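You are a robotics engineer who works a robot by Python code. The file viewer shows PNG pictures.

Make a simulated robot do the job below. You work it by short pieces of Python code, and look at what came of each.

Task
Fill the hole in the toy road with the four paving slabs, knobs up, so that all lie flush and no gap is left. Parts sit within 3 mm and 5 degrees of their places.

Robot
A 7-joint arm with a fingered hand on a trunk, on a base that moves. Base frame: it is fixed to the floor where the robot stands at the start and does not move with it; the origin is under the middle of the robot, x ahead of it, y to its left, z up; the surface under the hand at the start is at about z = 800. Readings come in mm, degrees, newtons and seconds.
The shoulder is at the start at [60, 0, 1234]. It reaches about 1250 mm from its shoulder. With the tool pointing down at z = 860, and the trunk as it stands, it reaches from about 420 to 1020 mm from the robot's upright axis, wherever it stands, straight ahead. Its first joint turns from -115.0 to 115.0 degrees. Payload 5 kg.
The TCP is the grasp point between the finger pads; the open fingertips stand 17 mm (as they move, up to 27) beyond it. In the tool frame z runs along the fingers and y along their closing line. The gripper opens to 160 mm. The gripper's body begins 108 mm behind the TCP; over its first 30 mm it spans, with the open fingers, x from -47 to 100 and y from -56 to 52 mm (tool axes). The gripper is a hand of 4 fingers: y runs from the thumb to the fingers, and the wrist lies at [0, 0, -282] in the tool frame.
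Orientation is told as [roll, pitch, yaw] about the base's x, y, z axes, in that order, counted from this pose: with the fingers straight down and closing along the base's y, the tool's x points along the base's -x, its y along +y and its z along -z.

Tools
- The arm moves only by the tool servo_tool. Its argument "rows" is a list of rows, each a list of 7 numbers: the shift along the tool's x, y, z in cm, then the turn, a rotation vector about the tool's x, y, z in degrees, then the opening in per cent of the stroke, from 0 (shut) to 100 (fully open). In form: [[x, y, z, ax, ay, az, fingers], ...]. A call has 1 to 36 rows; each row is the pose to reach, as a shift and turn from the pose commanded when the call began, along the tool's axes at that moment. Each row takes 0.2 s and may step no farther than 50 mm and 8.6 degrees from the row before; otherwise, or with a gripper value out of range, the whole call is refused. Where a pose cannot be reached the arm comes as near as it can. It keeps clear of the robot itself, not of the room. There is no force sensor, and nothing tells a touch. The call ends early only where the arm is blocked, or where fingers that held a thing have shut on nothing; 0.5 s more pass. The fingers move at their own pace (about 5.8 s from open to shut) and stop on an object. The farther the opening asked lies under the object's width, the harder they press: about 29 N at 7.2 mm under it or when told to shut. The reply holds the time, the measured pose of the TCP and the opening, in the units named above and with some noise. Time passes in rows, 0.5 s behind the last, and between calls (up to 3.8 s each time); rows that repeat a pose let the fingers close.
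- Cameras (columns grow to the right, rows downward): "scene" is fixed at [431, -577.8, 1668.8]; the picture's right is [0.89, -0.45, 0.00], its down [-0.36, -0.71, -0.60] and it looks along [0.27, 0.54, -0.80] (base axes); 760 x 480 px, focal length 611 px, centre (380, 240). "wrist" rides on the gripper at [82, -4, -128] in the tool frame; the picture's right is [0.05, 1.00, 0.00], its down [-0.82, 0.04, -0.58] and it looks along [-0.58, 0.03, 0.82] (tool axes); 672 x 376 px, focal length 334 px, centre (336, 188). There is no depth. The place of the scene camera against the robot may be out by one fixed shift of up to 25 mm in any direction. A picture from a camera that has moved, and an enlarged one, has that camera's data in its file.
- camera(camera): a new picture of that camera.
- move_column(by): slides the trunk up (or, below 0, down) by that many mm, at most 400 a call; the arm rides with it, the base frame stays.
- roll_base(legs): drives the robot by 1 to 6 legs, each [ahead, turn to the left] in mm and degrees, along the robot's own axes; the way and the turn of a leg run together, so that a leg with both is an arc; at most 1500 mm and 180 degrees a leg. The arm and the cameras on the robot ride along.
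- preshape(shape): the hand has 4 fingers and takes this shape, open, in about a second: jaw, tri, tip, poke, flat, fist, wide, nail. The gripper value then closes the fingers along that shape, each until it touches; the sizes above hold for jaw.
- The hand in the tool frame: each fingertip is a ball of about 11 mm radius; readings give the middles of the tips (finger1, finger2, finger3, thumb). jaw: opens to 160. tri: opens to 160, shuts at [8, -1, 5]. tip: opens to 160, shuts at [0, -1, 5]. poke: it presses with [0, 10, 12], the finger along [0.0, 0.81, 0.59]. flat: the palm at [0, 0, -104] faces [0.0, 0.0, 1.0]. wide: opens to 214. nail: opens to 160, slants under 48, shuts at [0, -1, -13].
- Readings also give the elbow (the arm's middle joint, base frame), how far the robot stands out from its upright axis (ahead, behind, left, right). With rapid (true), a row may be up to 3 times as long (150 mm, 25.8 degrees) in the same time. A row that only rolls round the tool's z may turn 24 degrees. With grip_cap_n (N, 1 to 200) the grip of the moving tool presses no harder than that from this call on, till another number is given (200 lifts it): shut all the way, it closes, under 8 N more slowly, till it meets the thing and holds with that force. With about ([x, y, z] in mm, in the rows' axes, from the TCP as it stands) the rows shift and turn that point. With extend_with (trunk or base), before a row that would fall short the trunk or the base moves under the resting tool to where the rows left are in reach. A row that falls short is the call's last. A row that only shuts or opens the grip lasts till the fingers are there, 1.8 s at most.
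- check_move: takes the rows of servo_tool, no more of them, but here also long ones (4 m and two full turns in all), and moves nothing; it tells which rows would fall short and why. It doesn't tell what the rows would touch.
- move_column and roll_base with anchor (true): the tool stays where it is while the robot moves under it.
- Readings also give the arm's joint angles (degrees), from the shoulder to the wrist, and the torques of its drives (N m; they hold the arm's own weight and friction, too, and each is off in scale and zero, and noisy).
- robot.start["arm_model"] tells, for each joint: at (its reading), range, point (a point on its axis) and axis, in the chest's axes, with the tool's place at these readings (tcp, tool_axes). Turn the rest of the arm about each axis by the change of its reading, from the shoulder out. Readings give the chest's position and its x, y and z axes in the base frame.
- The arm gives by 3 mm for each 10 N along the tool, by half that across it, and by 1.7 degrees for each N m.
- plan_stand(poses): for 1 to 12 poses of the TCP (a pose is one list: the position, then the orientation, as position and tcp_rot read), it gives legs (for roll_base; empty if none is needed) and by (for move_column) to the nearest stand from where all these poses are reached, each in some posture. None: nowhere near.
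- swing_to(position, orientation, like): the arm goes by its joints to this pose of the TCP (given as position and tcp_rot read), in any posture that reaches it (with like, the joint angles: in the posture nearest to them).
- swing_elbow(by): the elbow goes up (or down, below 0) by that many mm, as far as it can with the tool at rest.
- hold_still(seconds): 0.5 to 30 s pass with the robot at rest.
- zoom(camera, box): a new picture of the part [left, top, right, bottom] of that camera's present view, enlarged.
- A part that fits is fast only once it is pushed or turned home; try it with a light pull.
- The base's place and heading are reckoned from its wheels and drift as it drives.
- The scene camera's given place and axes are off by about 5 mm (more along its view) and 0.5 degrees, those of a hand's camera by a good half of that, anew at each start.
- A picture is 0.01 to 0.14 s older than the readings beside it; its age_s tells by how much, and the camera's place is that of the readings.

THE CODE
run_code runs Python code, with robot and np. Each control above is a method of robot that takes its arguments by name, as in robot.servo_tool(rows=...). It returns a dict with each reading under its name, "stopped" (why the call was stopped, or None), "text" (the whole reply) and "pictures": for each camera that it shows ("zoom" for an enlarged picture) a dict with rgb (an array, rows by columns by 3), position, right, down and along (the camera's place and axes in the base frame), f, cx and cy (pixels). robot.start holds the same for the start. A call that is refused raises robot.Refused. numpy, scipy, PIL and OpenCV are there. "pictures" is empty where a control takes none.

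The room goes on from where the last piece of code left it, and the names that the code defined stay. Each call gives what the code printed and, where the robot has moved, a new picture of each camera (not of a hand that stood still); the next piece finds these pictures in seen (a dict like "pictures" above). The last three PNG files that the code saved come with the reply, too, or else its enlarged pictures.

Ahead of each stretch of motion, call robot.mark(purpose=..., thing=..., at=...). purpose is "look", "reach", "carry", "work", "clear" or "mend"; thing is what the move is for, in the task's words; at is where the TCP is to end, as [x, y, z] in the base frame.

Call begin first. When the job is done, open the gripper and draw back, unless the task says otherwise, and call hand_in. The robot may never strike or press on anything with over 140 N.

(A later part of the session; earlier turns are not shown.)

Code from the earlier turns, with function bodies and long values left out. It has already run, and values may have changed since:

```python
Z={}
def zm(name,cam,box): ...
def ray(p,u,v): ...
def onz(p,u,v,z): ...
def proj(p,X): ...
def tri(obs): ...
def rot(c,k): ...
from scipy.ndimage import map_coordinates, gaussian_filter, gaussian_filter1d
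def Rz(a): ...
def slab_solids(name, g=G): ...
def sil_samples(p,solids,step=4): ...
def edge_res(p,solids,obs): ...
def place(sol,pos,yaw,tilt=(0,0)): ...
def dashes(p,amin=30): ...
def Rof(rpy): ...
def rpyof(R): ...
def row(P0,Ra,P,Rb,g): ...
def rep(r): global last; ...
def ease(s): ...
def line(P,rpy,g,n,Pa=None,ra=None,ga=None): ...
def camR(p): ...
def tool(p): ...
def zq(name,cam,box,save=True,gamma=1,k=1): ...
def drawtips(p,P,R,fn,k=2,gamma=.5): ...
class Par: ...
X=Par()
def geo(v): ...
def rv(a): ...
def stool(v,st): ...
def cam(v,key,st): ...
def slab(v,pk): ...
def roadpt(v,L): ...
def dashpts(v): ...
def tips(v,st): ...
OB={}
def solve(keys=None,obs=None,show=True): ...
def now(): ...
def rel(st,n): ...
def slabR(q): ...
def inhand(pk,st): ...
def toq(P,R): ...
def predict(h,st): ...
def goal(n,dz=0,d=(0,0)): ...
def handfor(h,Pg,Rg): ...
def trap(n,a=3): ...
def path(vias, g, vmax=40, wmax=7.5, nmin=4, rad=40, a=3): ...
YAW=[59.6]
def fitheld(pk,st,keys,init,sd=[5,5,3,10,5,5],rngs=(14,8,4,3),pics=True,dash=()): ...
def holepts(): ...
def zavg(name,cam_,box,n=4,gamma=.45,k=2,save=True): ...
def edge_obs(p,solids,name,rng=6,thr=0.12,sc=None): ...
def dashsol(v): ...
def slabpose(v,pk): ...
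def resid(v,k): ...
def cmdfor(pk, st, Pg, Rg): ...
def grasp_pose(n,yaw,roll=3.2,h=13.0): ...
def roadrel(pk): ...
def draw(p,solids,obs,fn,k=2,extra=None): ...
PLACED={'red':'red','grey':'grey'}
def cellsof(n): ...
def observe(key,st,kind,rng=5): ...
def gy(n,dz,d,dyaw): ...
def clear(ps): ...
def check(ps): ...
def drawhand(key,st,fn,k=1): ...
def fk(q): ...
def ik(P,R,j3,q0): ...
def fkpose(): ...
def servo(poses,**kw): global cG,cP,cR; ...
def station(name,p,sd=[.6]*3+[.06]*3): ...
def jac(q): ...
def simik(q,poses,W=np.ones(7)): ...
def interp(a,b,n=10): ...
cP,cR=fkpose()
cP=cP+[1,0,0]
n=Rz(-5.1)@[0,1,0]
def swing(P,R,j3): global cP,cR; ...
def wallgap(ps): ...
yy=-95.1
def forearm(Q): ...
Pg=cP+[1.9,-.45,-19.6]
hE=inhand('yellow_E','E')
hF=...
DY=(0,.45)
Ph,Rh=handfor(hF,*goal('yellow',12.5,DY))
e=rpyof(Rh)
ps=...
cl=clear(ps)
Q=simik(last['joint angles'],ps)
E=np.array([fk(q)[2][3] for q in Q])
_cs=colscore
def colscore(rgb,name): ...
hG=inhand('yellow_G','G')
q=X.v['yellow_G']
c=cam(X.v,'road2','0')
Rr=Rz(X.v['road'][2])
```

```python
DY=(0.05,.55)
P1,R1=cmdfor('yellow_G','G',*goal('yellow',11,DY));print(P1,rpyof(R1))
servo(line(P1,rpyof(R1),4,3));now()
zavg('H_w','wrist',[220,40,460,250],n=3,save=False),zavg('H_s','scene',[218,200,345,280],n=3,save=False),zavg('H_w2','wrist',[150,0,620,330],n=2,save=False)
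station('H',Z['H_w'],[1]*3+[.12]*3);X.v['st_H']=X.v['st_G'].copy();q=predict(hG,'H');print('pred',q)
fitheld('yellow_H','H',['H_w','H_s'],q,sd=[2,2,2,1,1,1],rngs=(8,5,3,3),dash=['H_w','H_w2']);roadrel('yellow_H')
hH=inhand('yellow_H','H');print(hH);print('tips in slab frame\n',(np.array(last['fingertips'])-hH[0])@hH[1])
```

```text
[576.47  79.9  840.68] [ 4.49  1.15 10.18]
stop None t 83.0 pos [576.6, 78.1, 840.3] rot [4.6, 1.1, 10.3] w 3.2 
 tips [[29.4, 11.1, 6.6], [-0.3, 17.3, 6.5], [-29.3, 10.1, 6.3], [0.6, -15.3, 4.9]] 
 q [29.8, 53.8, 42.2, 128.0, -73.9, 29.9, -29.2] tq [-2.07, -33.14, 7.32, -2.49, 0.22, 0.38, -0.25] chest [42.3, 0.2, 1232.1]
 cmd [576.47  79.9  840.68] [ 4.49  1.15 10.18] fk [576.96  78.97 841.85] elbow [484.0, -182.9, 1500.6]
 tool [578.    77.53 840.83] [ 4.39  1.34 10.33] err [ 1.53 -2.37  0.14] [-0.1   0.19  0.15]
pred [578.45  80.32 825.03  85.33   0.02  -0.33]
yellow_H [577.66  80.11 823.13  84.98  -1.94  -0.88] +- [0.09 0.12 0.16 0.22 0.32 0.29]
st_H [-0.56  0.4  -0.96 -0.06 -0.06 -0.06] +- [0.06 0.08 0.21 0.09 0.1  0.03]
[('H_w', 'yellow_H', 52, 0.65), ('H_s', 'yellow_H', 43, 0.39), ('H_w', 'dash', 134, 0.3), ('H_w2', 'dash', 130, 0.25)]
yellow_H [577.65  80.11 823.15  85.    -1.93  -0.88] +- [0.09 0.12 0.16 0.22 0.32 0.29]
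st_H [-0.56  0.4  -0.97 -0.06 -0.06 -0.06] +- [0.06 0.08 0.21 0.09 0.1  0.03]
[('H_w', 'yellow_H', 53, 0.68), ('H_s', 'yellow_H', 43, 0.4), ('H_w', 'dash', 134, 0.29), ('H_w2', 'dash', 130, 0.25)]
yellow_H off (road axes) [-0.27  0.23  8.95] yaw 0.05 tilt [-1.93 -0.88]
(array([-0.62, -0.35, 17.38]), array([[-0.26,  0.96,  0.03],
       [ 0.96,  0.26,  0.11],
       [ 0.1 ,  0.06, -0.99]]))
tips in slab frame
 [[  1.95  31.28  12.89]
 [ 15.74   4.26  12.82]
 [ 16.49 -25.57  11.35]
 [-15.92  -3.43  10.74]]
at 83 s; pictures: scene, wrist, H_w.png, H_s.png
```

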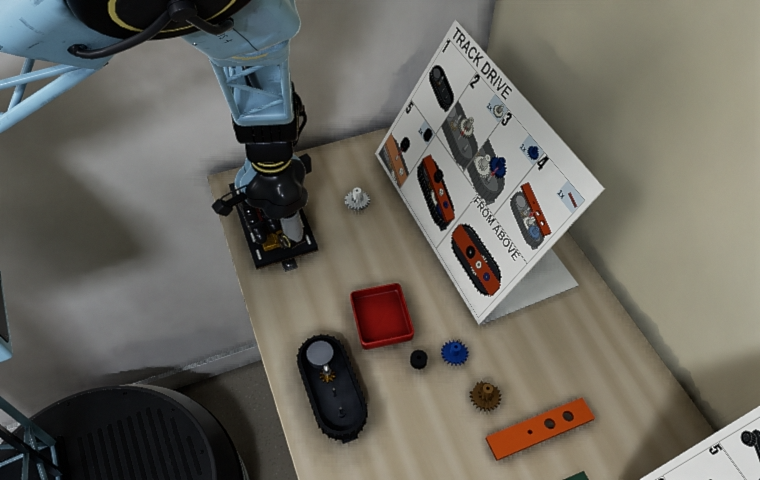

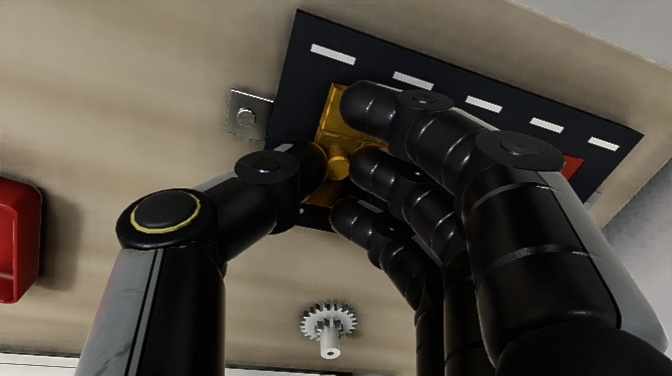

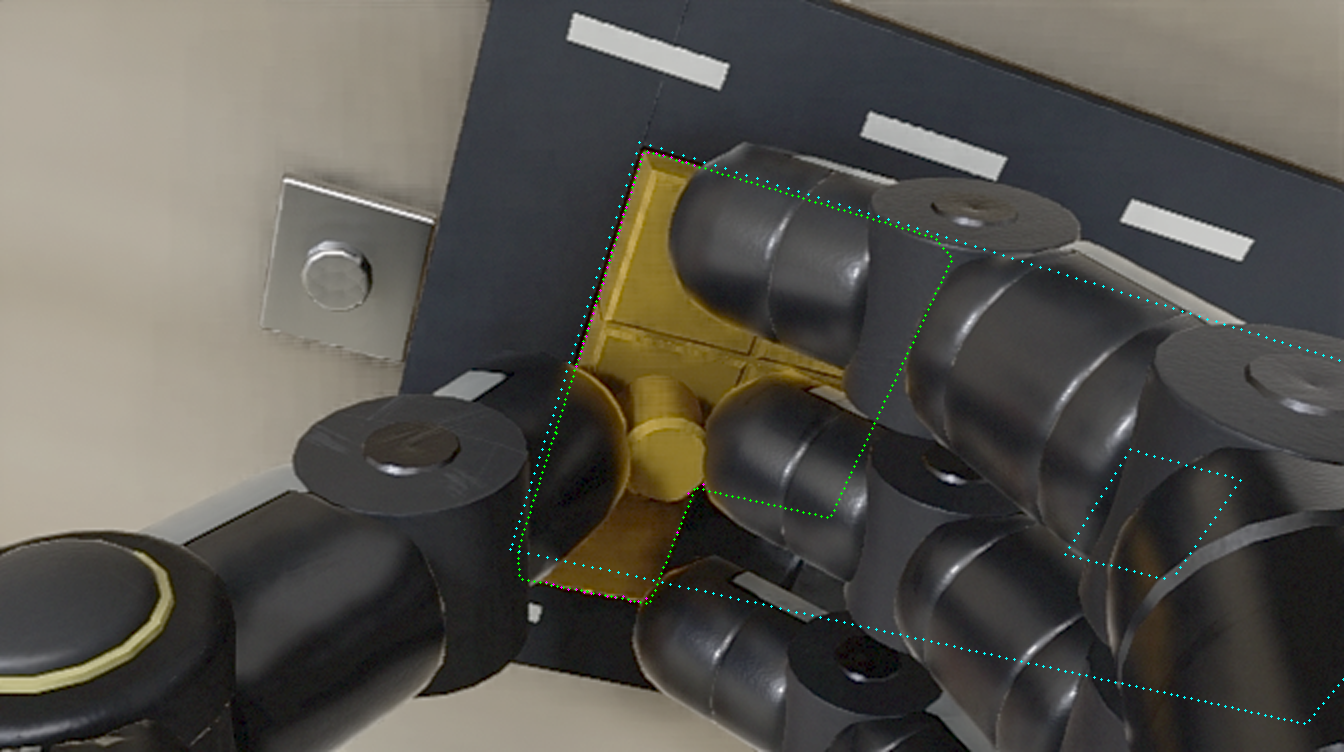

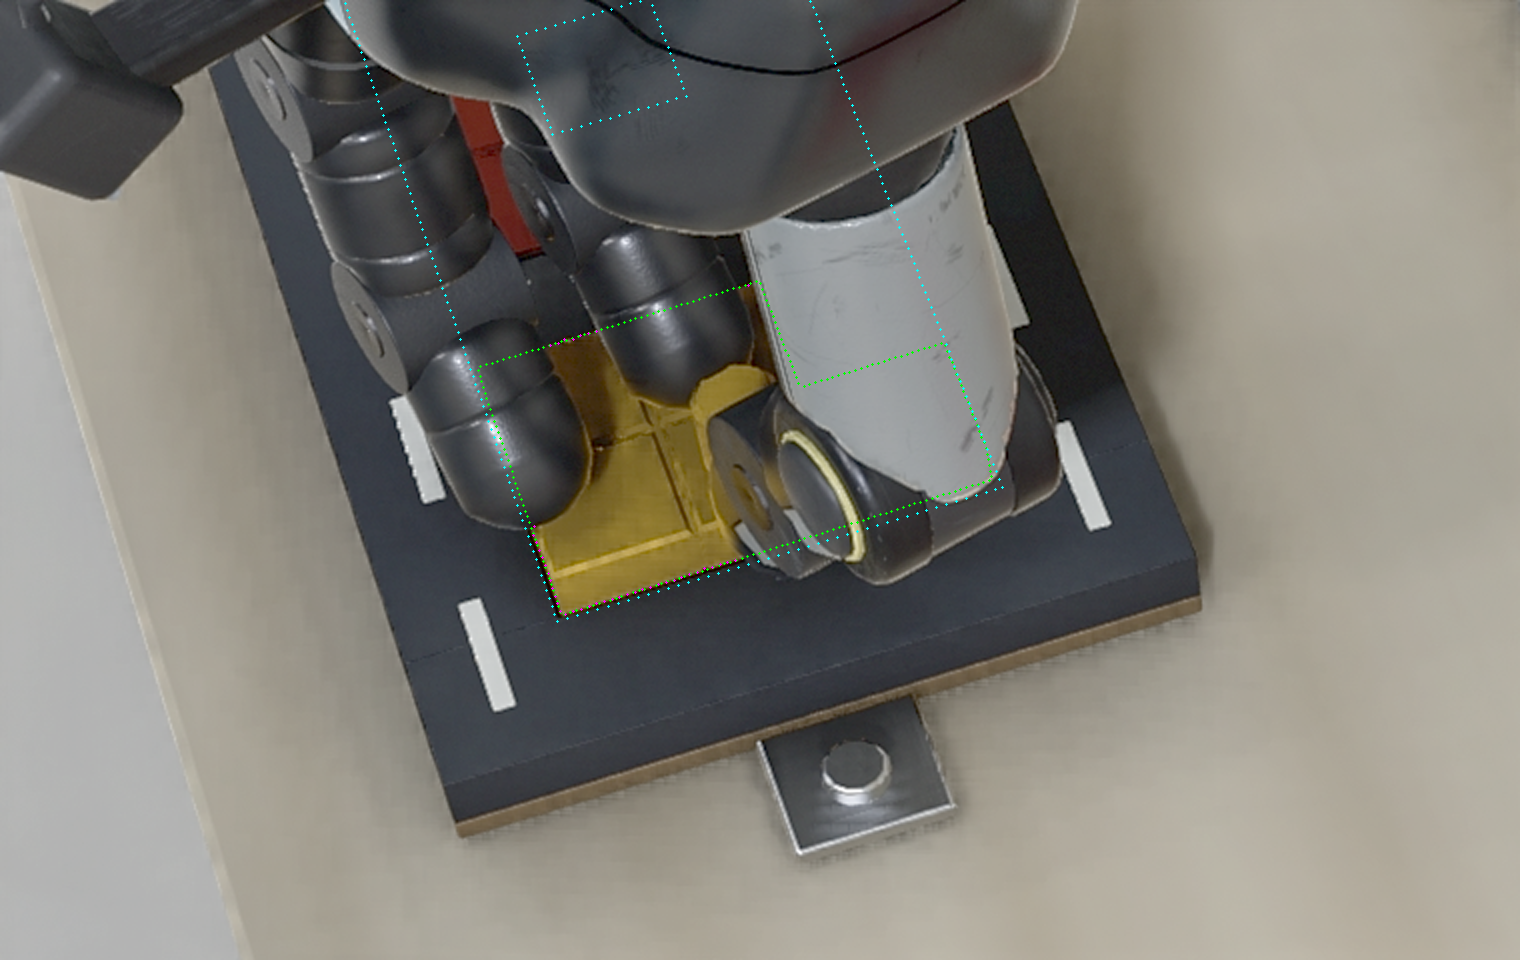

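```python
servo([(cP+[.25,.4,-1],cR,4),(cP+[.25,.5,-3],cR,4),(cP+[.25,.5,-5],cR,4)]);now()
zavg('I_w','wrist',[220,40,460,250],n=3),zavg('I_s','scene',[218,200,345,280],n=3)
```

```text
stop None t 84.1 pos [576.7, 80.3, 835.8] rot [4.5, 1.3, 10.3] w 4.3 
 tips [[29.4, 11.1, 6.6], [-0.3, 17.3, 6.5], [-30.0, 8.9, 5.3], [-0.3, -14.8, 4.1]] 
 q [29.3, 54.2, 41.7, 127.7, -74.4, 29.6, -28.7] tq [-2.91, -33.66, 6.84, -2.91, 0.1, 0.16, -0.23] chest [42.4, 0.3, 1232.1]
 cmd [576.72  80.4  835.68] [ 4.49  1.15 10.18] fk [578.19  80.27 837.49] elbow [485.3, -181.9, 1499.4]
 tool [577.81  78.76 836.88] [ 4.41  1.38 10.33] err [ 1.09 -1.64  1.19] [-0.07  0.23  0.15]
at 84 s; pictures: scene, wrist, I_w.png, I_s.png
```

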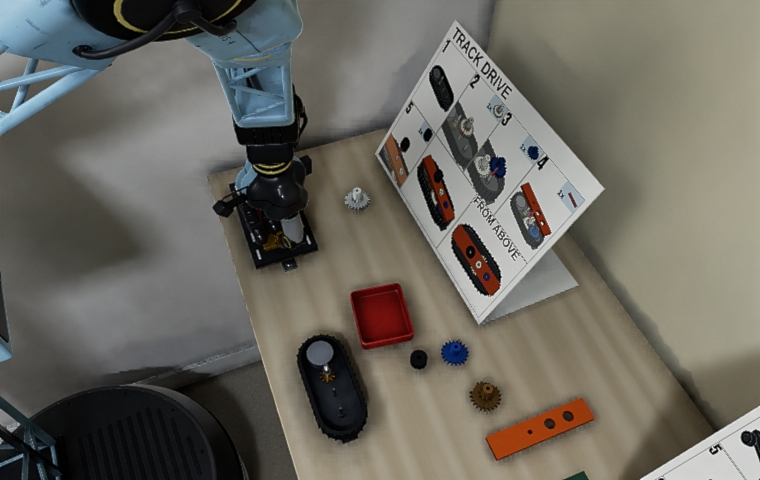

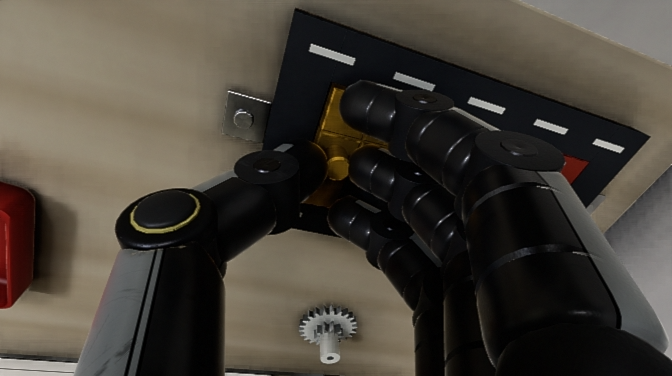

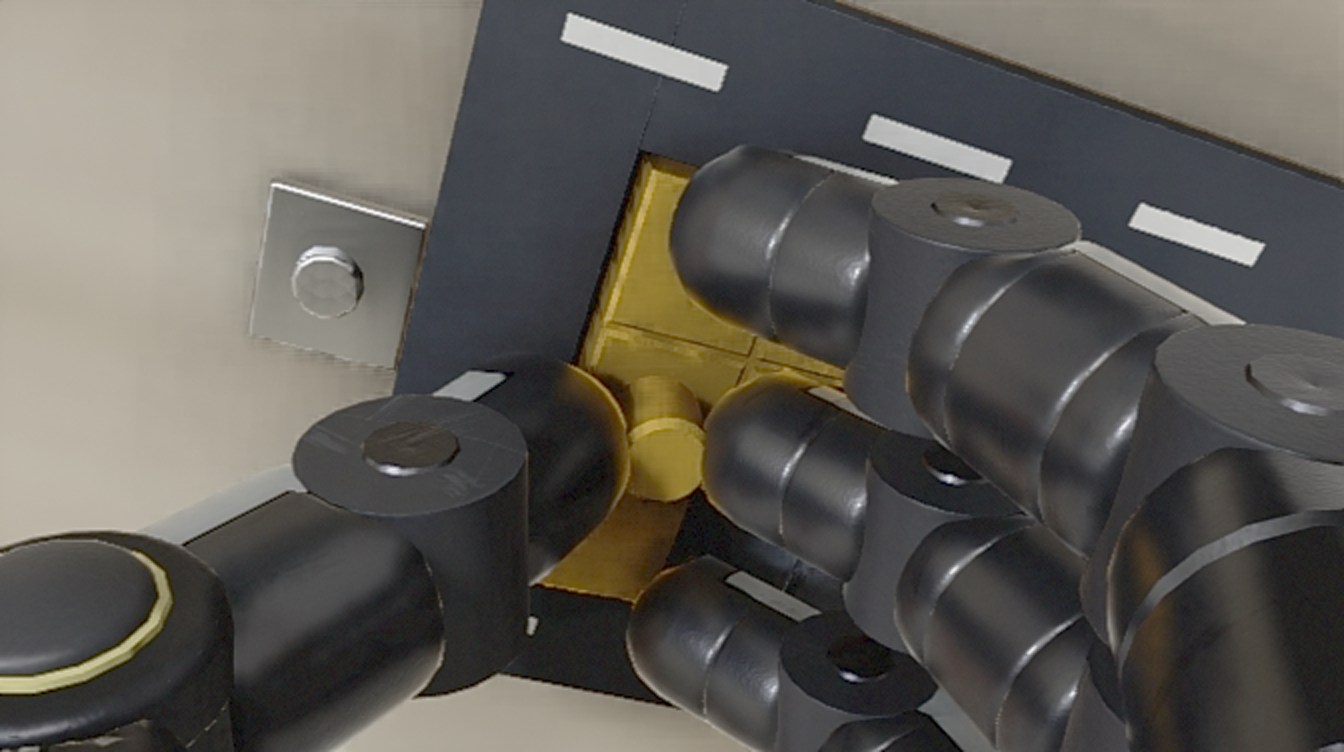

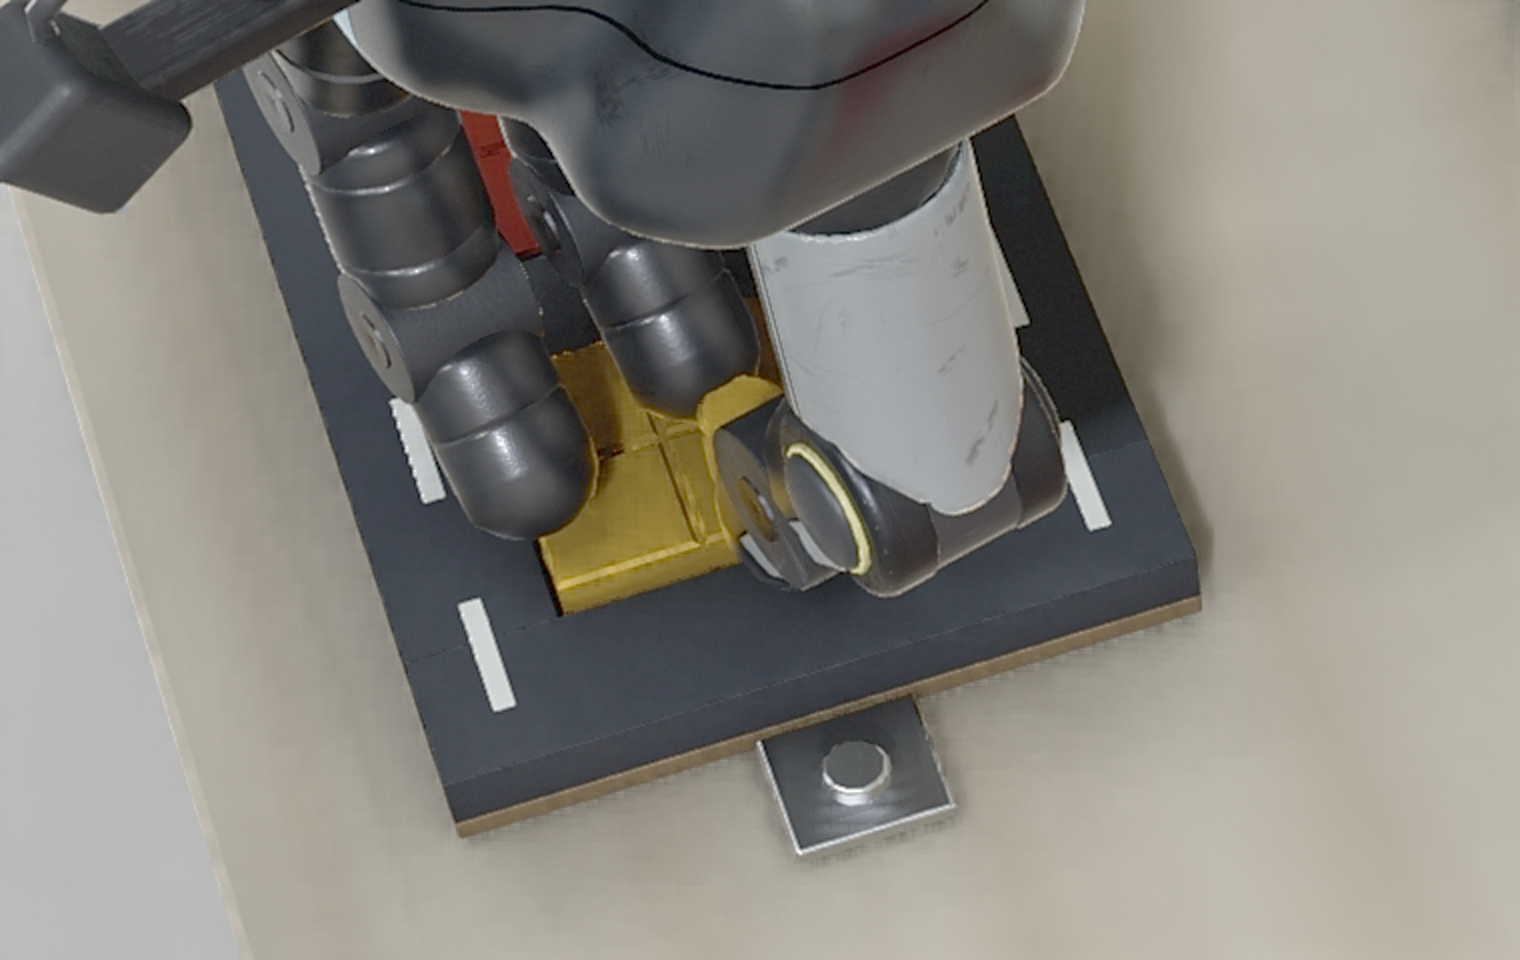

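```python
robot.mark(purpose='clear',thing='yellow paving slab',at=[577,80,862])
servo([(cP,cR,20),(cP+[0,0,4],cR,21),(cP+[0,0,14],cR,25),(cP+[0,0,26],cR,30)]);now()
zavg('J_w','wrist',[220,20,460,230],n=3),zavg('J_s','scene',[218,200,345,280],n=3)
```

```text
stop None t 86.4 pos [576.2, 80.1, 860.8] rot [4.6, 1.2, 10.3] w 28.3 
 tips [[29.6, 24.9, 6.7], [-0.4, 24.9, 7.4], [-29.5, 25.2, 7.2], [0.7, -27.8, 3.8]] 
 q [31.5, 52.3, 44.7, 128.6, -71.1, 31.4, -31.2] tq [-1.79, -32.4, 7.3, -4.08, 0.2, 0.23, -0.12] chest [42.4, 0.4, 1232.6]
 cmd [576.72  80.4  861.68] [ 4.49  1.15 10.18] fk [576.25  79.83 861.41] elbow [471.1, -190.6, 1514.0]
 tool [577.47  79.29 861.22] [ 4.43  1.35 10.32] err [ 0.75 -1.11 -0.46] [-0.06  0.2   0.13]
at 86 s; pictures: scene, wrist, J_w.png, J_s.png
```

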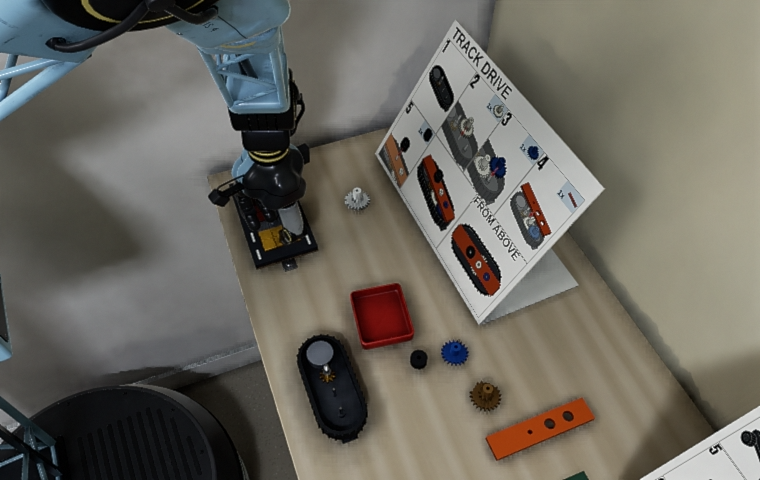

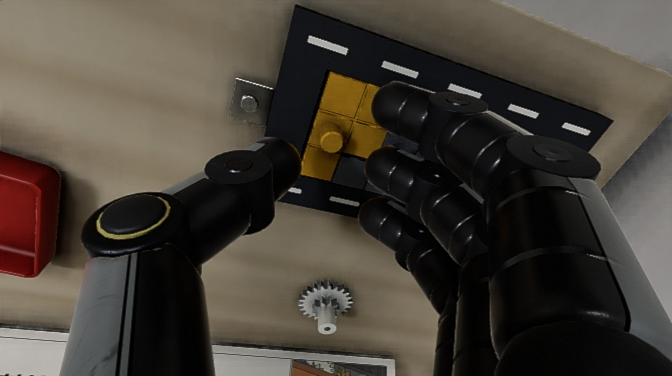

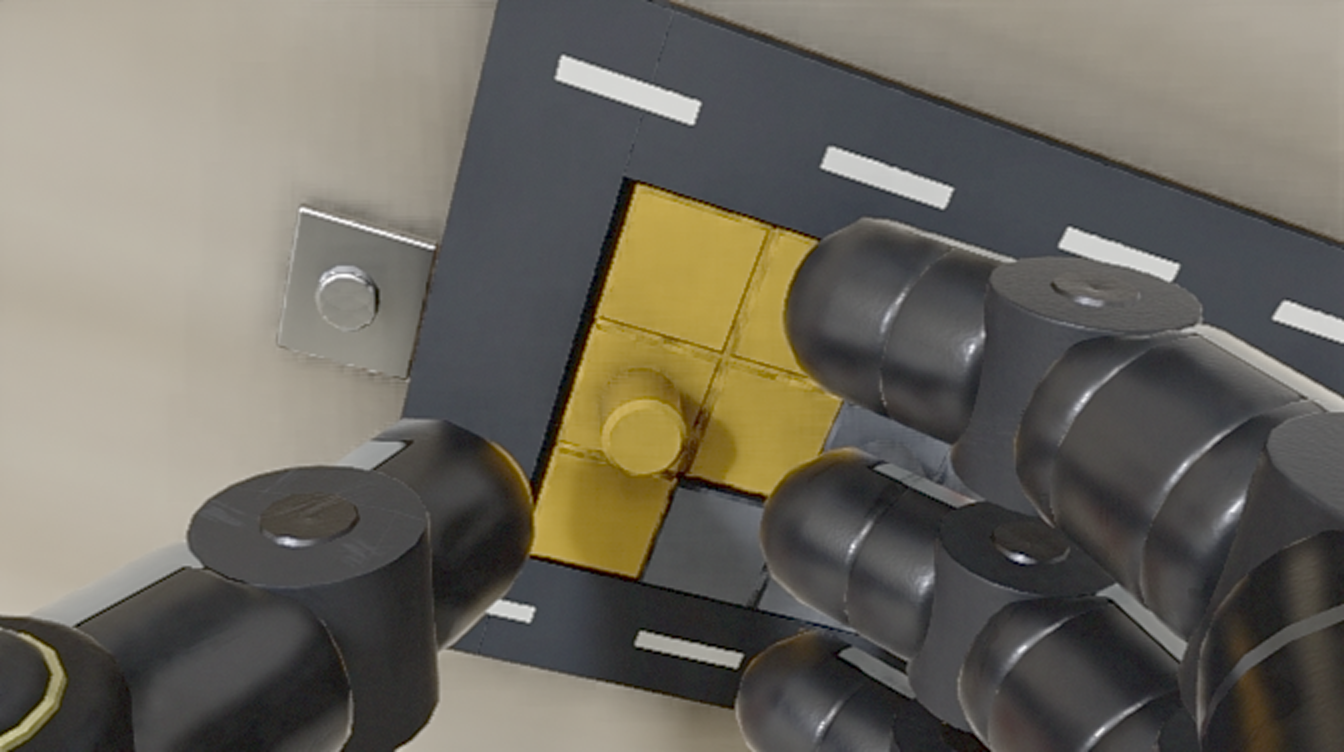

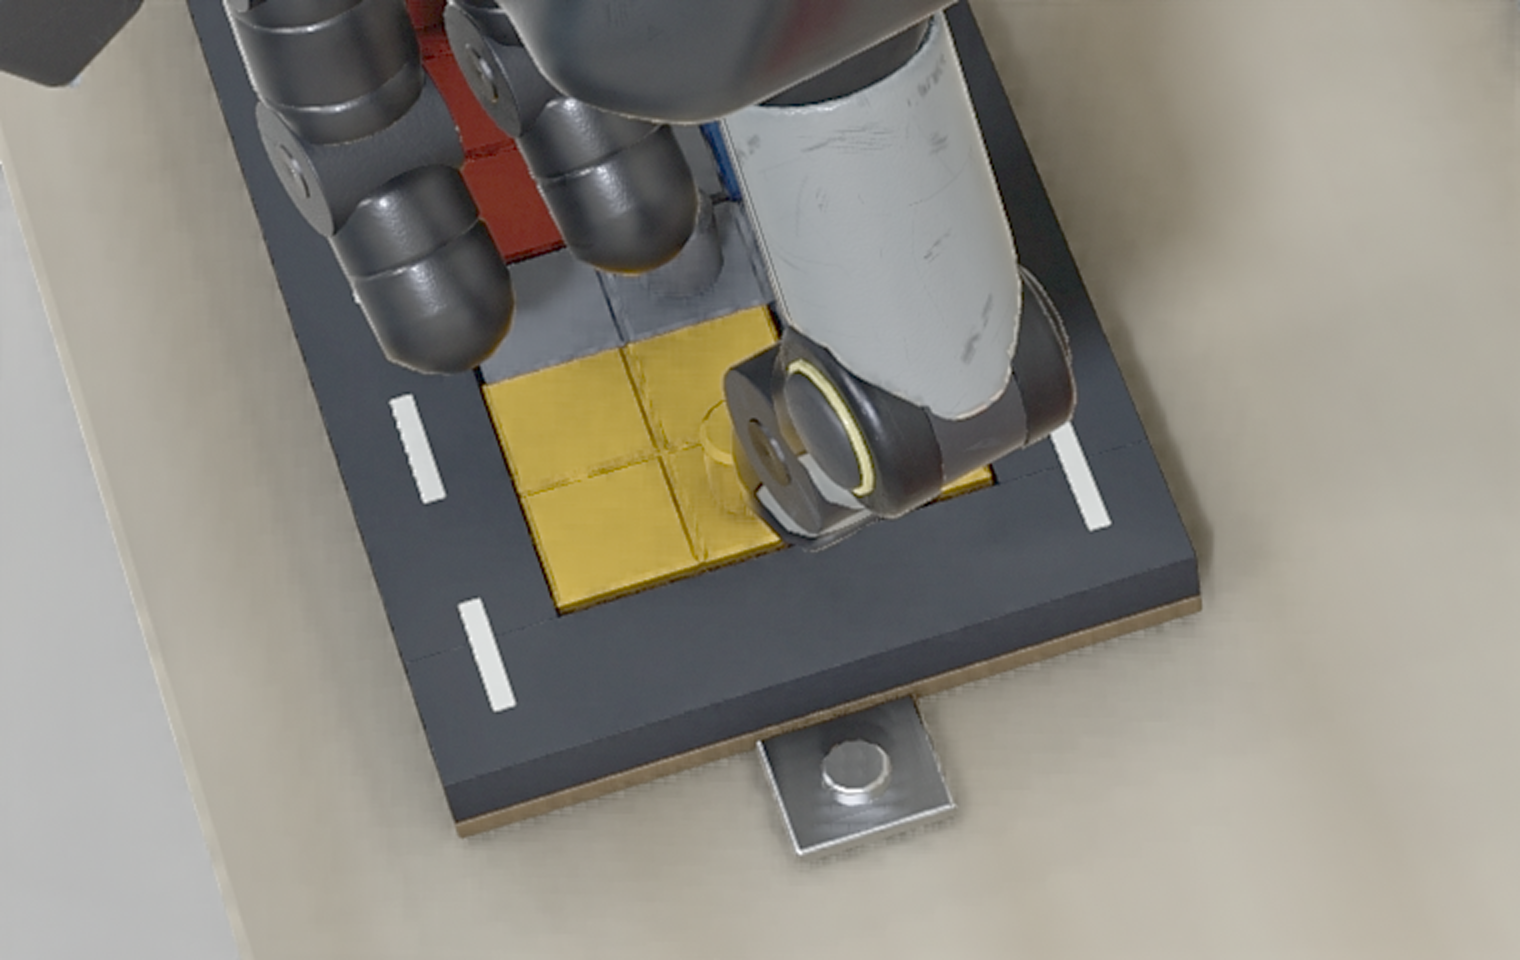

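```python
PLACED['yellow']='yellow'
ps=line([505,105,1000],[0,0,5],100,12);Q=simik(last['joint angles'],ps);print(Q[-1],fk(Q[-1])[2][3]);check(ps)
robot.mark(purpose='clear',thing='toy road',at=[505,105,1000])
servo(ps);P,R=now()
p=robot.camera(camera='wrist')['pictures']['wrist'];u=proj(p,roadpt(X.v,[(x,y,0) for x in(-57,57) for y in(-100,100)]))
zavg('K_w','wrist',[max(0,u[:,0].min()),max(0,u[:,1].min()),u[:,0].max(),u[:,1].max()],n=3),zavg('K_s','scene',[205,165,345,275],n=3)
```

```text
[ 37.93  33.58  60.86 139.07 -54.68  36.31 -28.03] [ 357.86 -150.87 1638.25]
every row is in reach
stop None t 89.2 pos [505.5, 106.2, 999.8] rot [0.2, 0.0, 5.3] w 99.0 
 tips [[29.9, 60.6, 6.6], [0.4, 60.9, 5.7], [-30.1, 60.2, 7.2], [0.1, -63.2, 4.6]] 
 q [37.9, 33.4, 60.7, 139.1, -54.3, 36.1, -28.7] tq [-2.54, -21.47, 4.15, -6.04, 0.13, 0.29, -0.19] chest [42.1, 0.2, 1232.8]
 cmd [ 505.  105. 1000.] [0. 0. 5.] fk [ 504.63  104.88 1000.21] elbow [357.4, -148.0, 1637.9]
 tool [ 506.65  104.53 1000.84] [0.05 0.04 5.29] err [ 1.65 -0.47  0.84] [0.05 0.04 0.29]
at 89 s; pictures: scene, wrist, K_w.png, K_s.png
```

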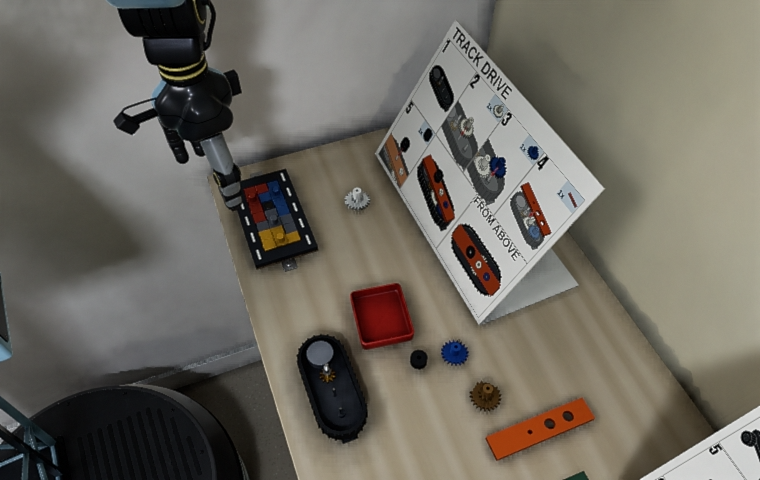

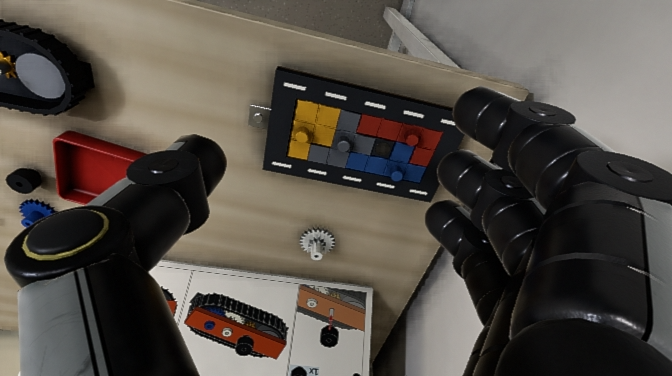

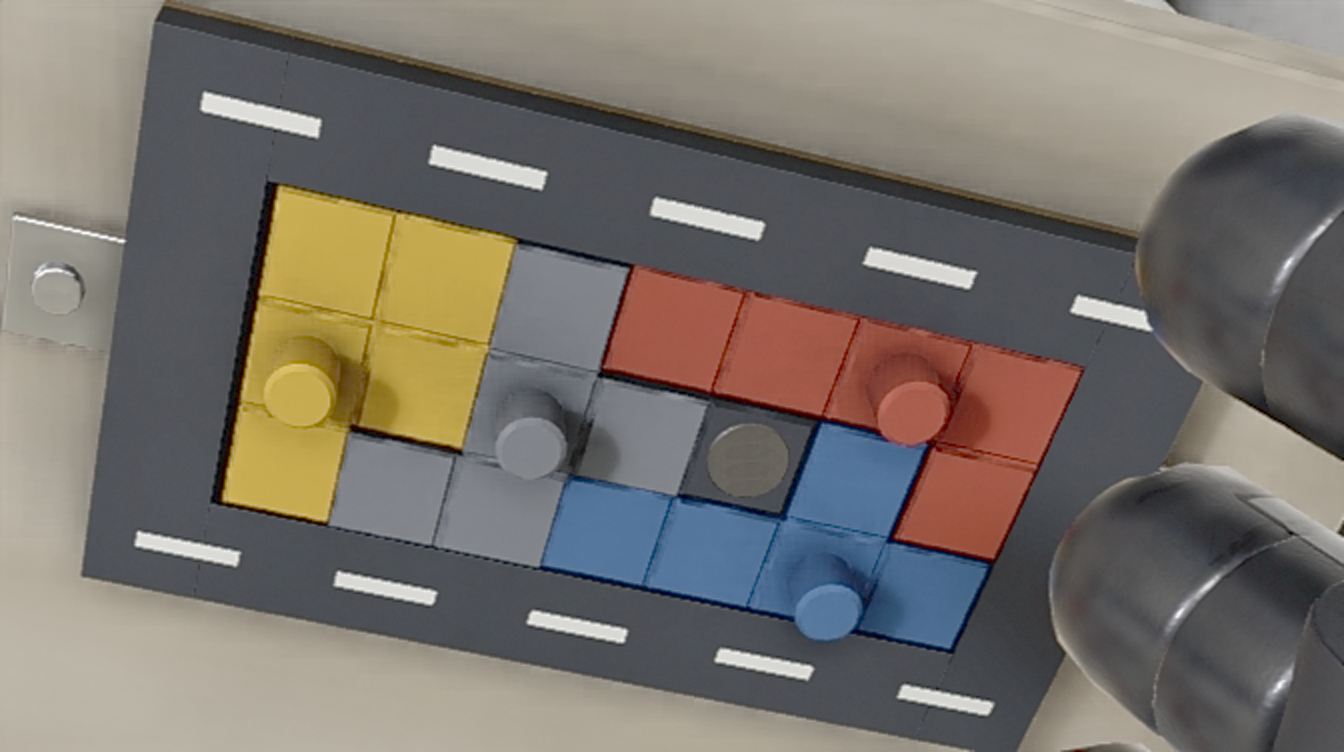

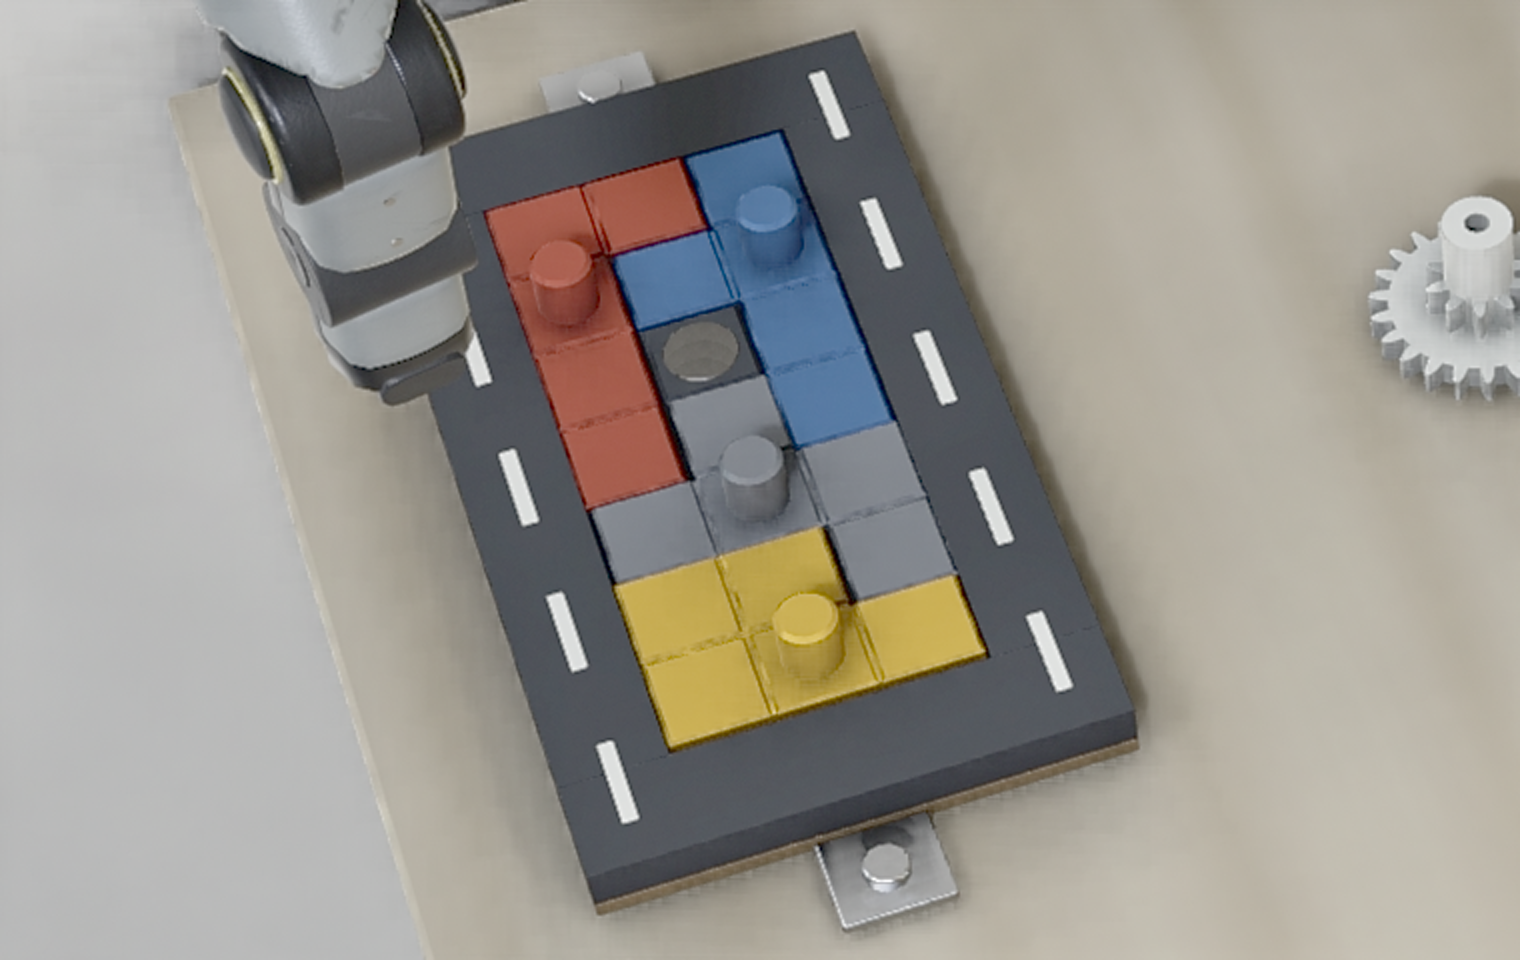

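```python
station('K',Z['K_w'],[1]*3+[.12]*3)
for rng in(10,5,3):
    observe('K_w','K','dash',rng);solve(['st_K'],[('K_w','K','dash')],show=False)
KN={'red':((912,413),(560,265)),'blue':((828,612),(766,209)),'grey':((530,448),(751,460)),'yellow':((299,395),(806,617))}
for nme,(w,s) in KN.items():
    pk=nme+'_K';X.add(pk,toq(*goal(nme,0,(0,.6))),[3,3,3,3,3,3])
    OB['K_w','K','knob:'+pk]=[np.array(w)/2];OB['K_s','K','knob:'+pk]=[np.array(s)/2]
    for rng in(5,3):
        for k in('K_w','K_s'): observe(k,'K',pk,rng)
        solve([pk],[k for k in OB if k[2].endswith(pk)],show=False)
    roadrel(pk)
```

```text
red_K off (road axes) [-0.17  0.34  0.09] yaw -0.27 tilt [ 0.5  -0.78]
blue_K off (road axes) [-0.23 -0.33  0.92] yaw -0.06 tilt [0.04 0.54]
grey_K off (road axes) [-1.66  0.55  0.68] yaw -0.38 tilt [ 2.43 -1.02]
yellow_K off (road axes) [-0.23  1.46  0.53] yaw -0.08 tilt [ 0.65 -0.5 ]
at 89 s; pictures: none, as the robot has not moved
```

```python
cw,cs=cam(X.v,'K_w','K'),cam(X.v,'K_s','K');O=np.array([*X.v['road'][:2],814.3])
def t2(w,s): P,e=tri([(cw,w[0]/2,w[1]/2),(cs,s[0]/2,s[1]/2)]);return Rr.T@(P-O),round(e[0],2)
for nme,(w,s) in KN.items(): print(nme,'knob top',*t2(w,s))
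for w,s in[((628,269),(593,511)),((519,246),(617,581)),((331,526),(957,572)),((540,565),(895,423)),((708,404),(670,401))]: print('grey corner',*t2(w,s))
```

```text
red knob top [-22.48  44.27  13.16] 0.07
blue knob top [21.92 43.91 13.01] 0.07
grey knob top [  0.54 -21.29  13.3 ] 0.23
yellow knob top [ -0.17 -64.32  13.41] 0.36
grey corner [-31.9  -11.01  -0.41] 0.07
grey corner [-31.98 -31.31   0.63] 0.07
grey corner [ 33.14 -53.26  -0.41] 0.0
grey corner [ 32.46 -10.94  -0.5 ] 0.06
grey corner [-9.71 10.94  0.38] 0.16
at 89 s; pictures: none, as the robot has not moved
```

Request:
hand_in()

```text
Handed in.
```

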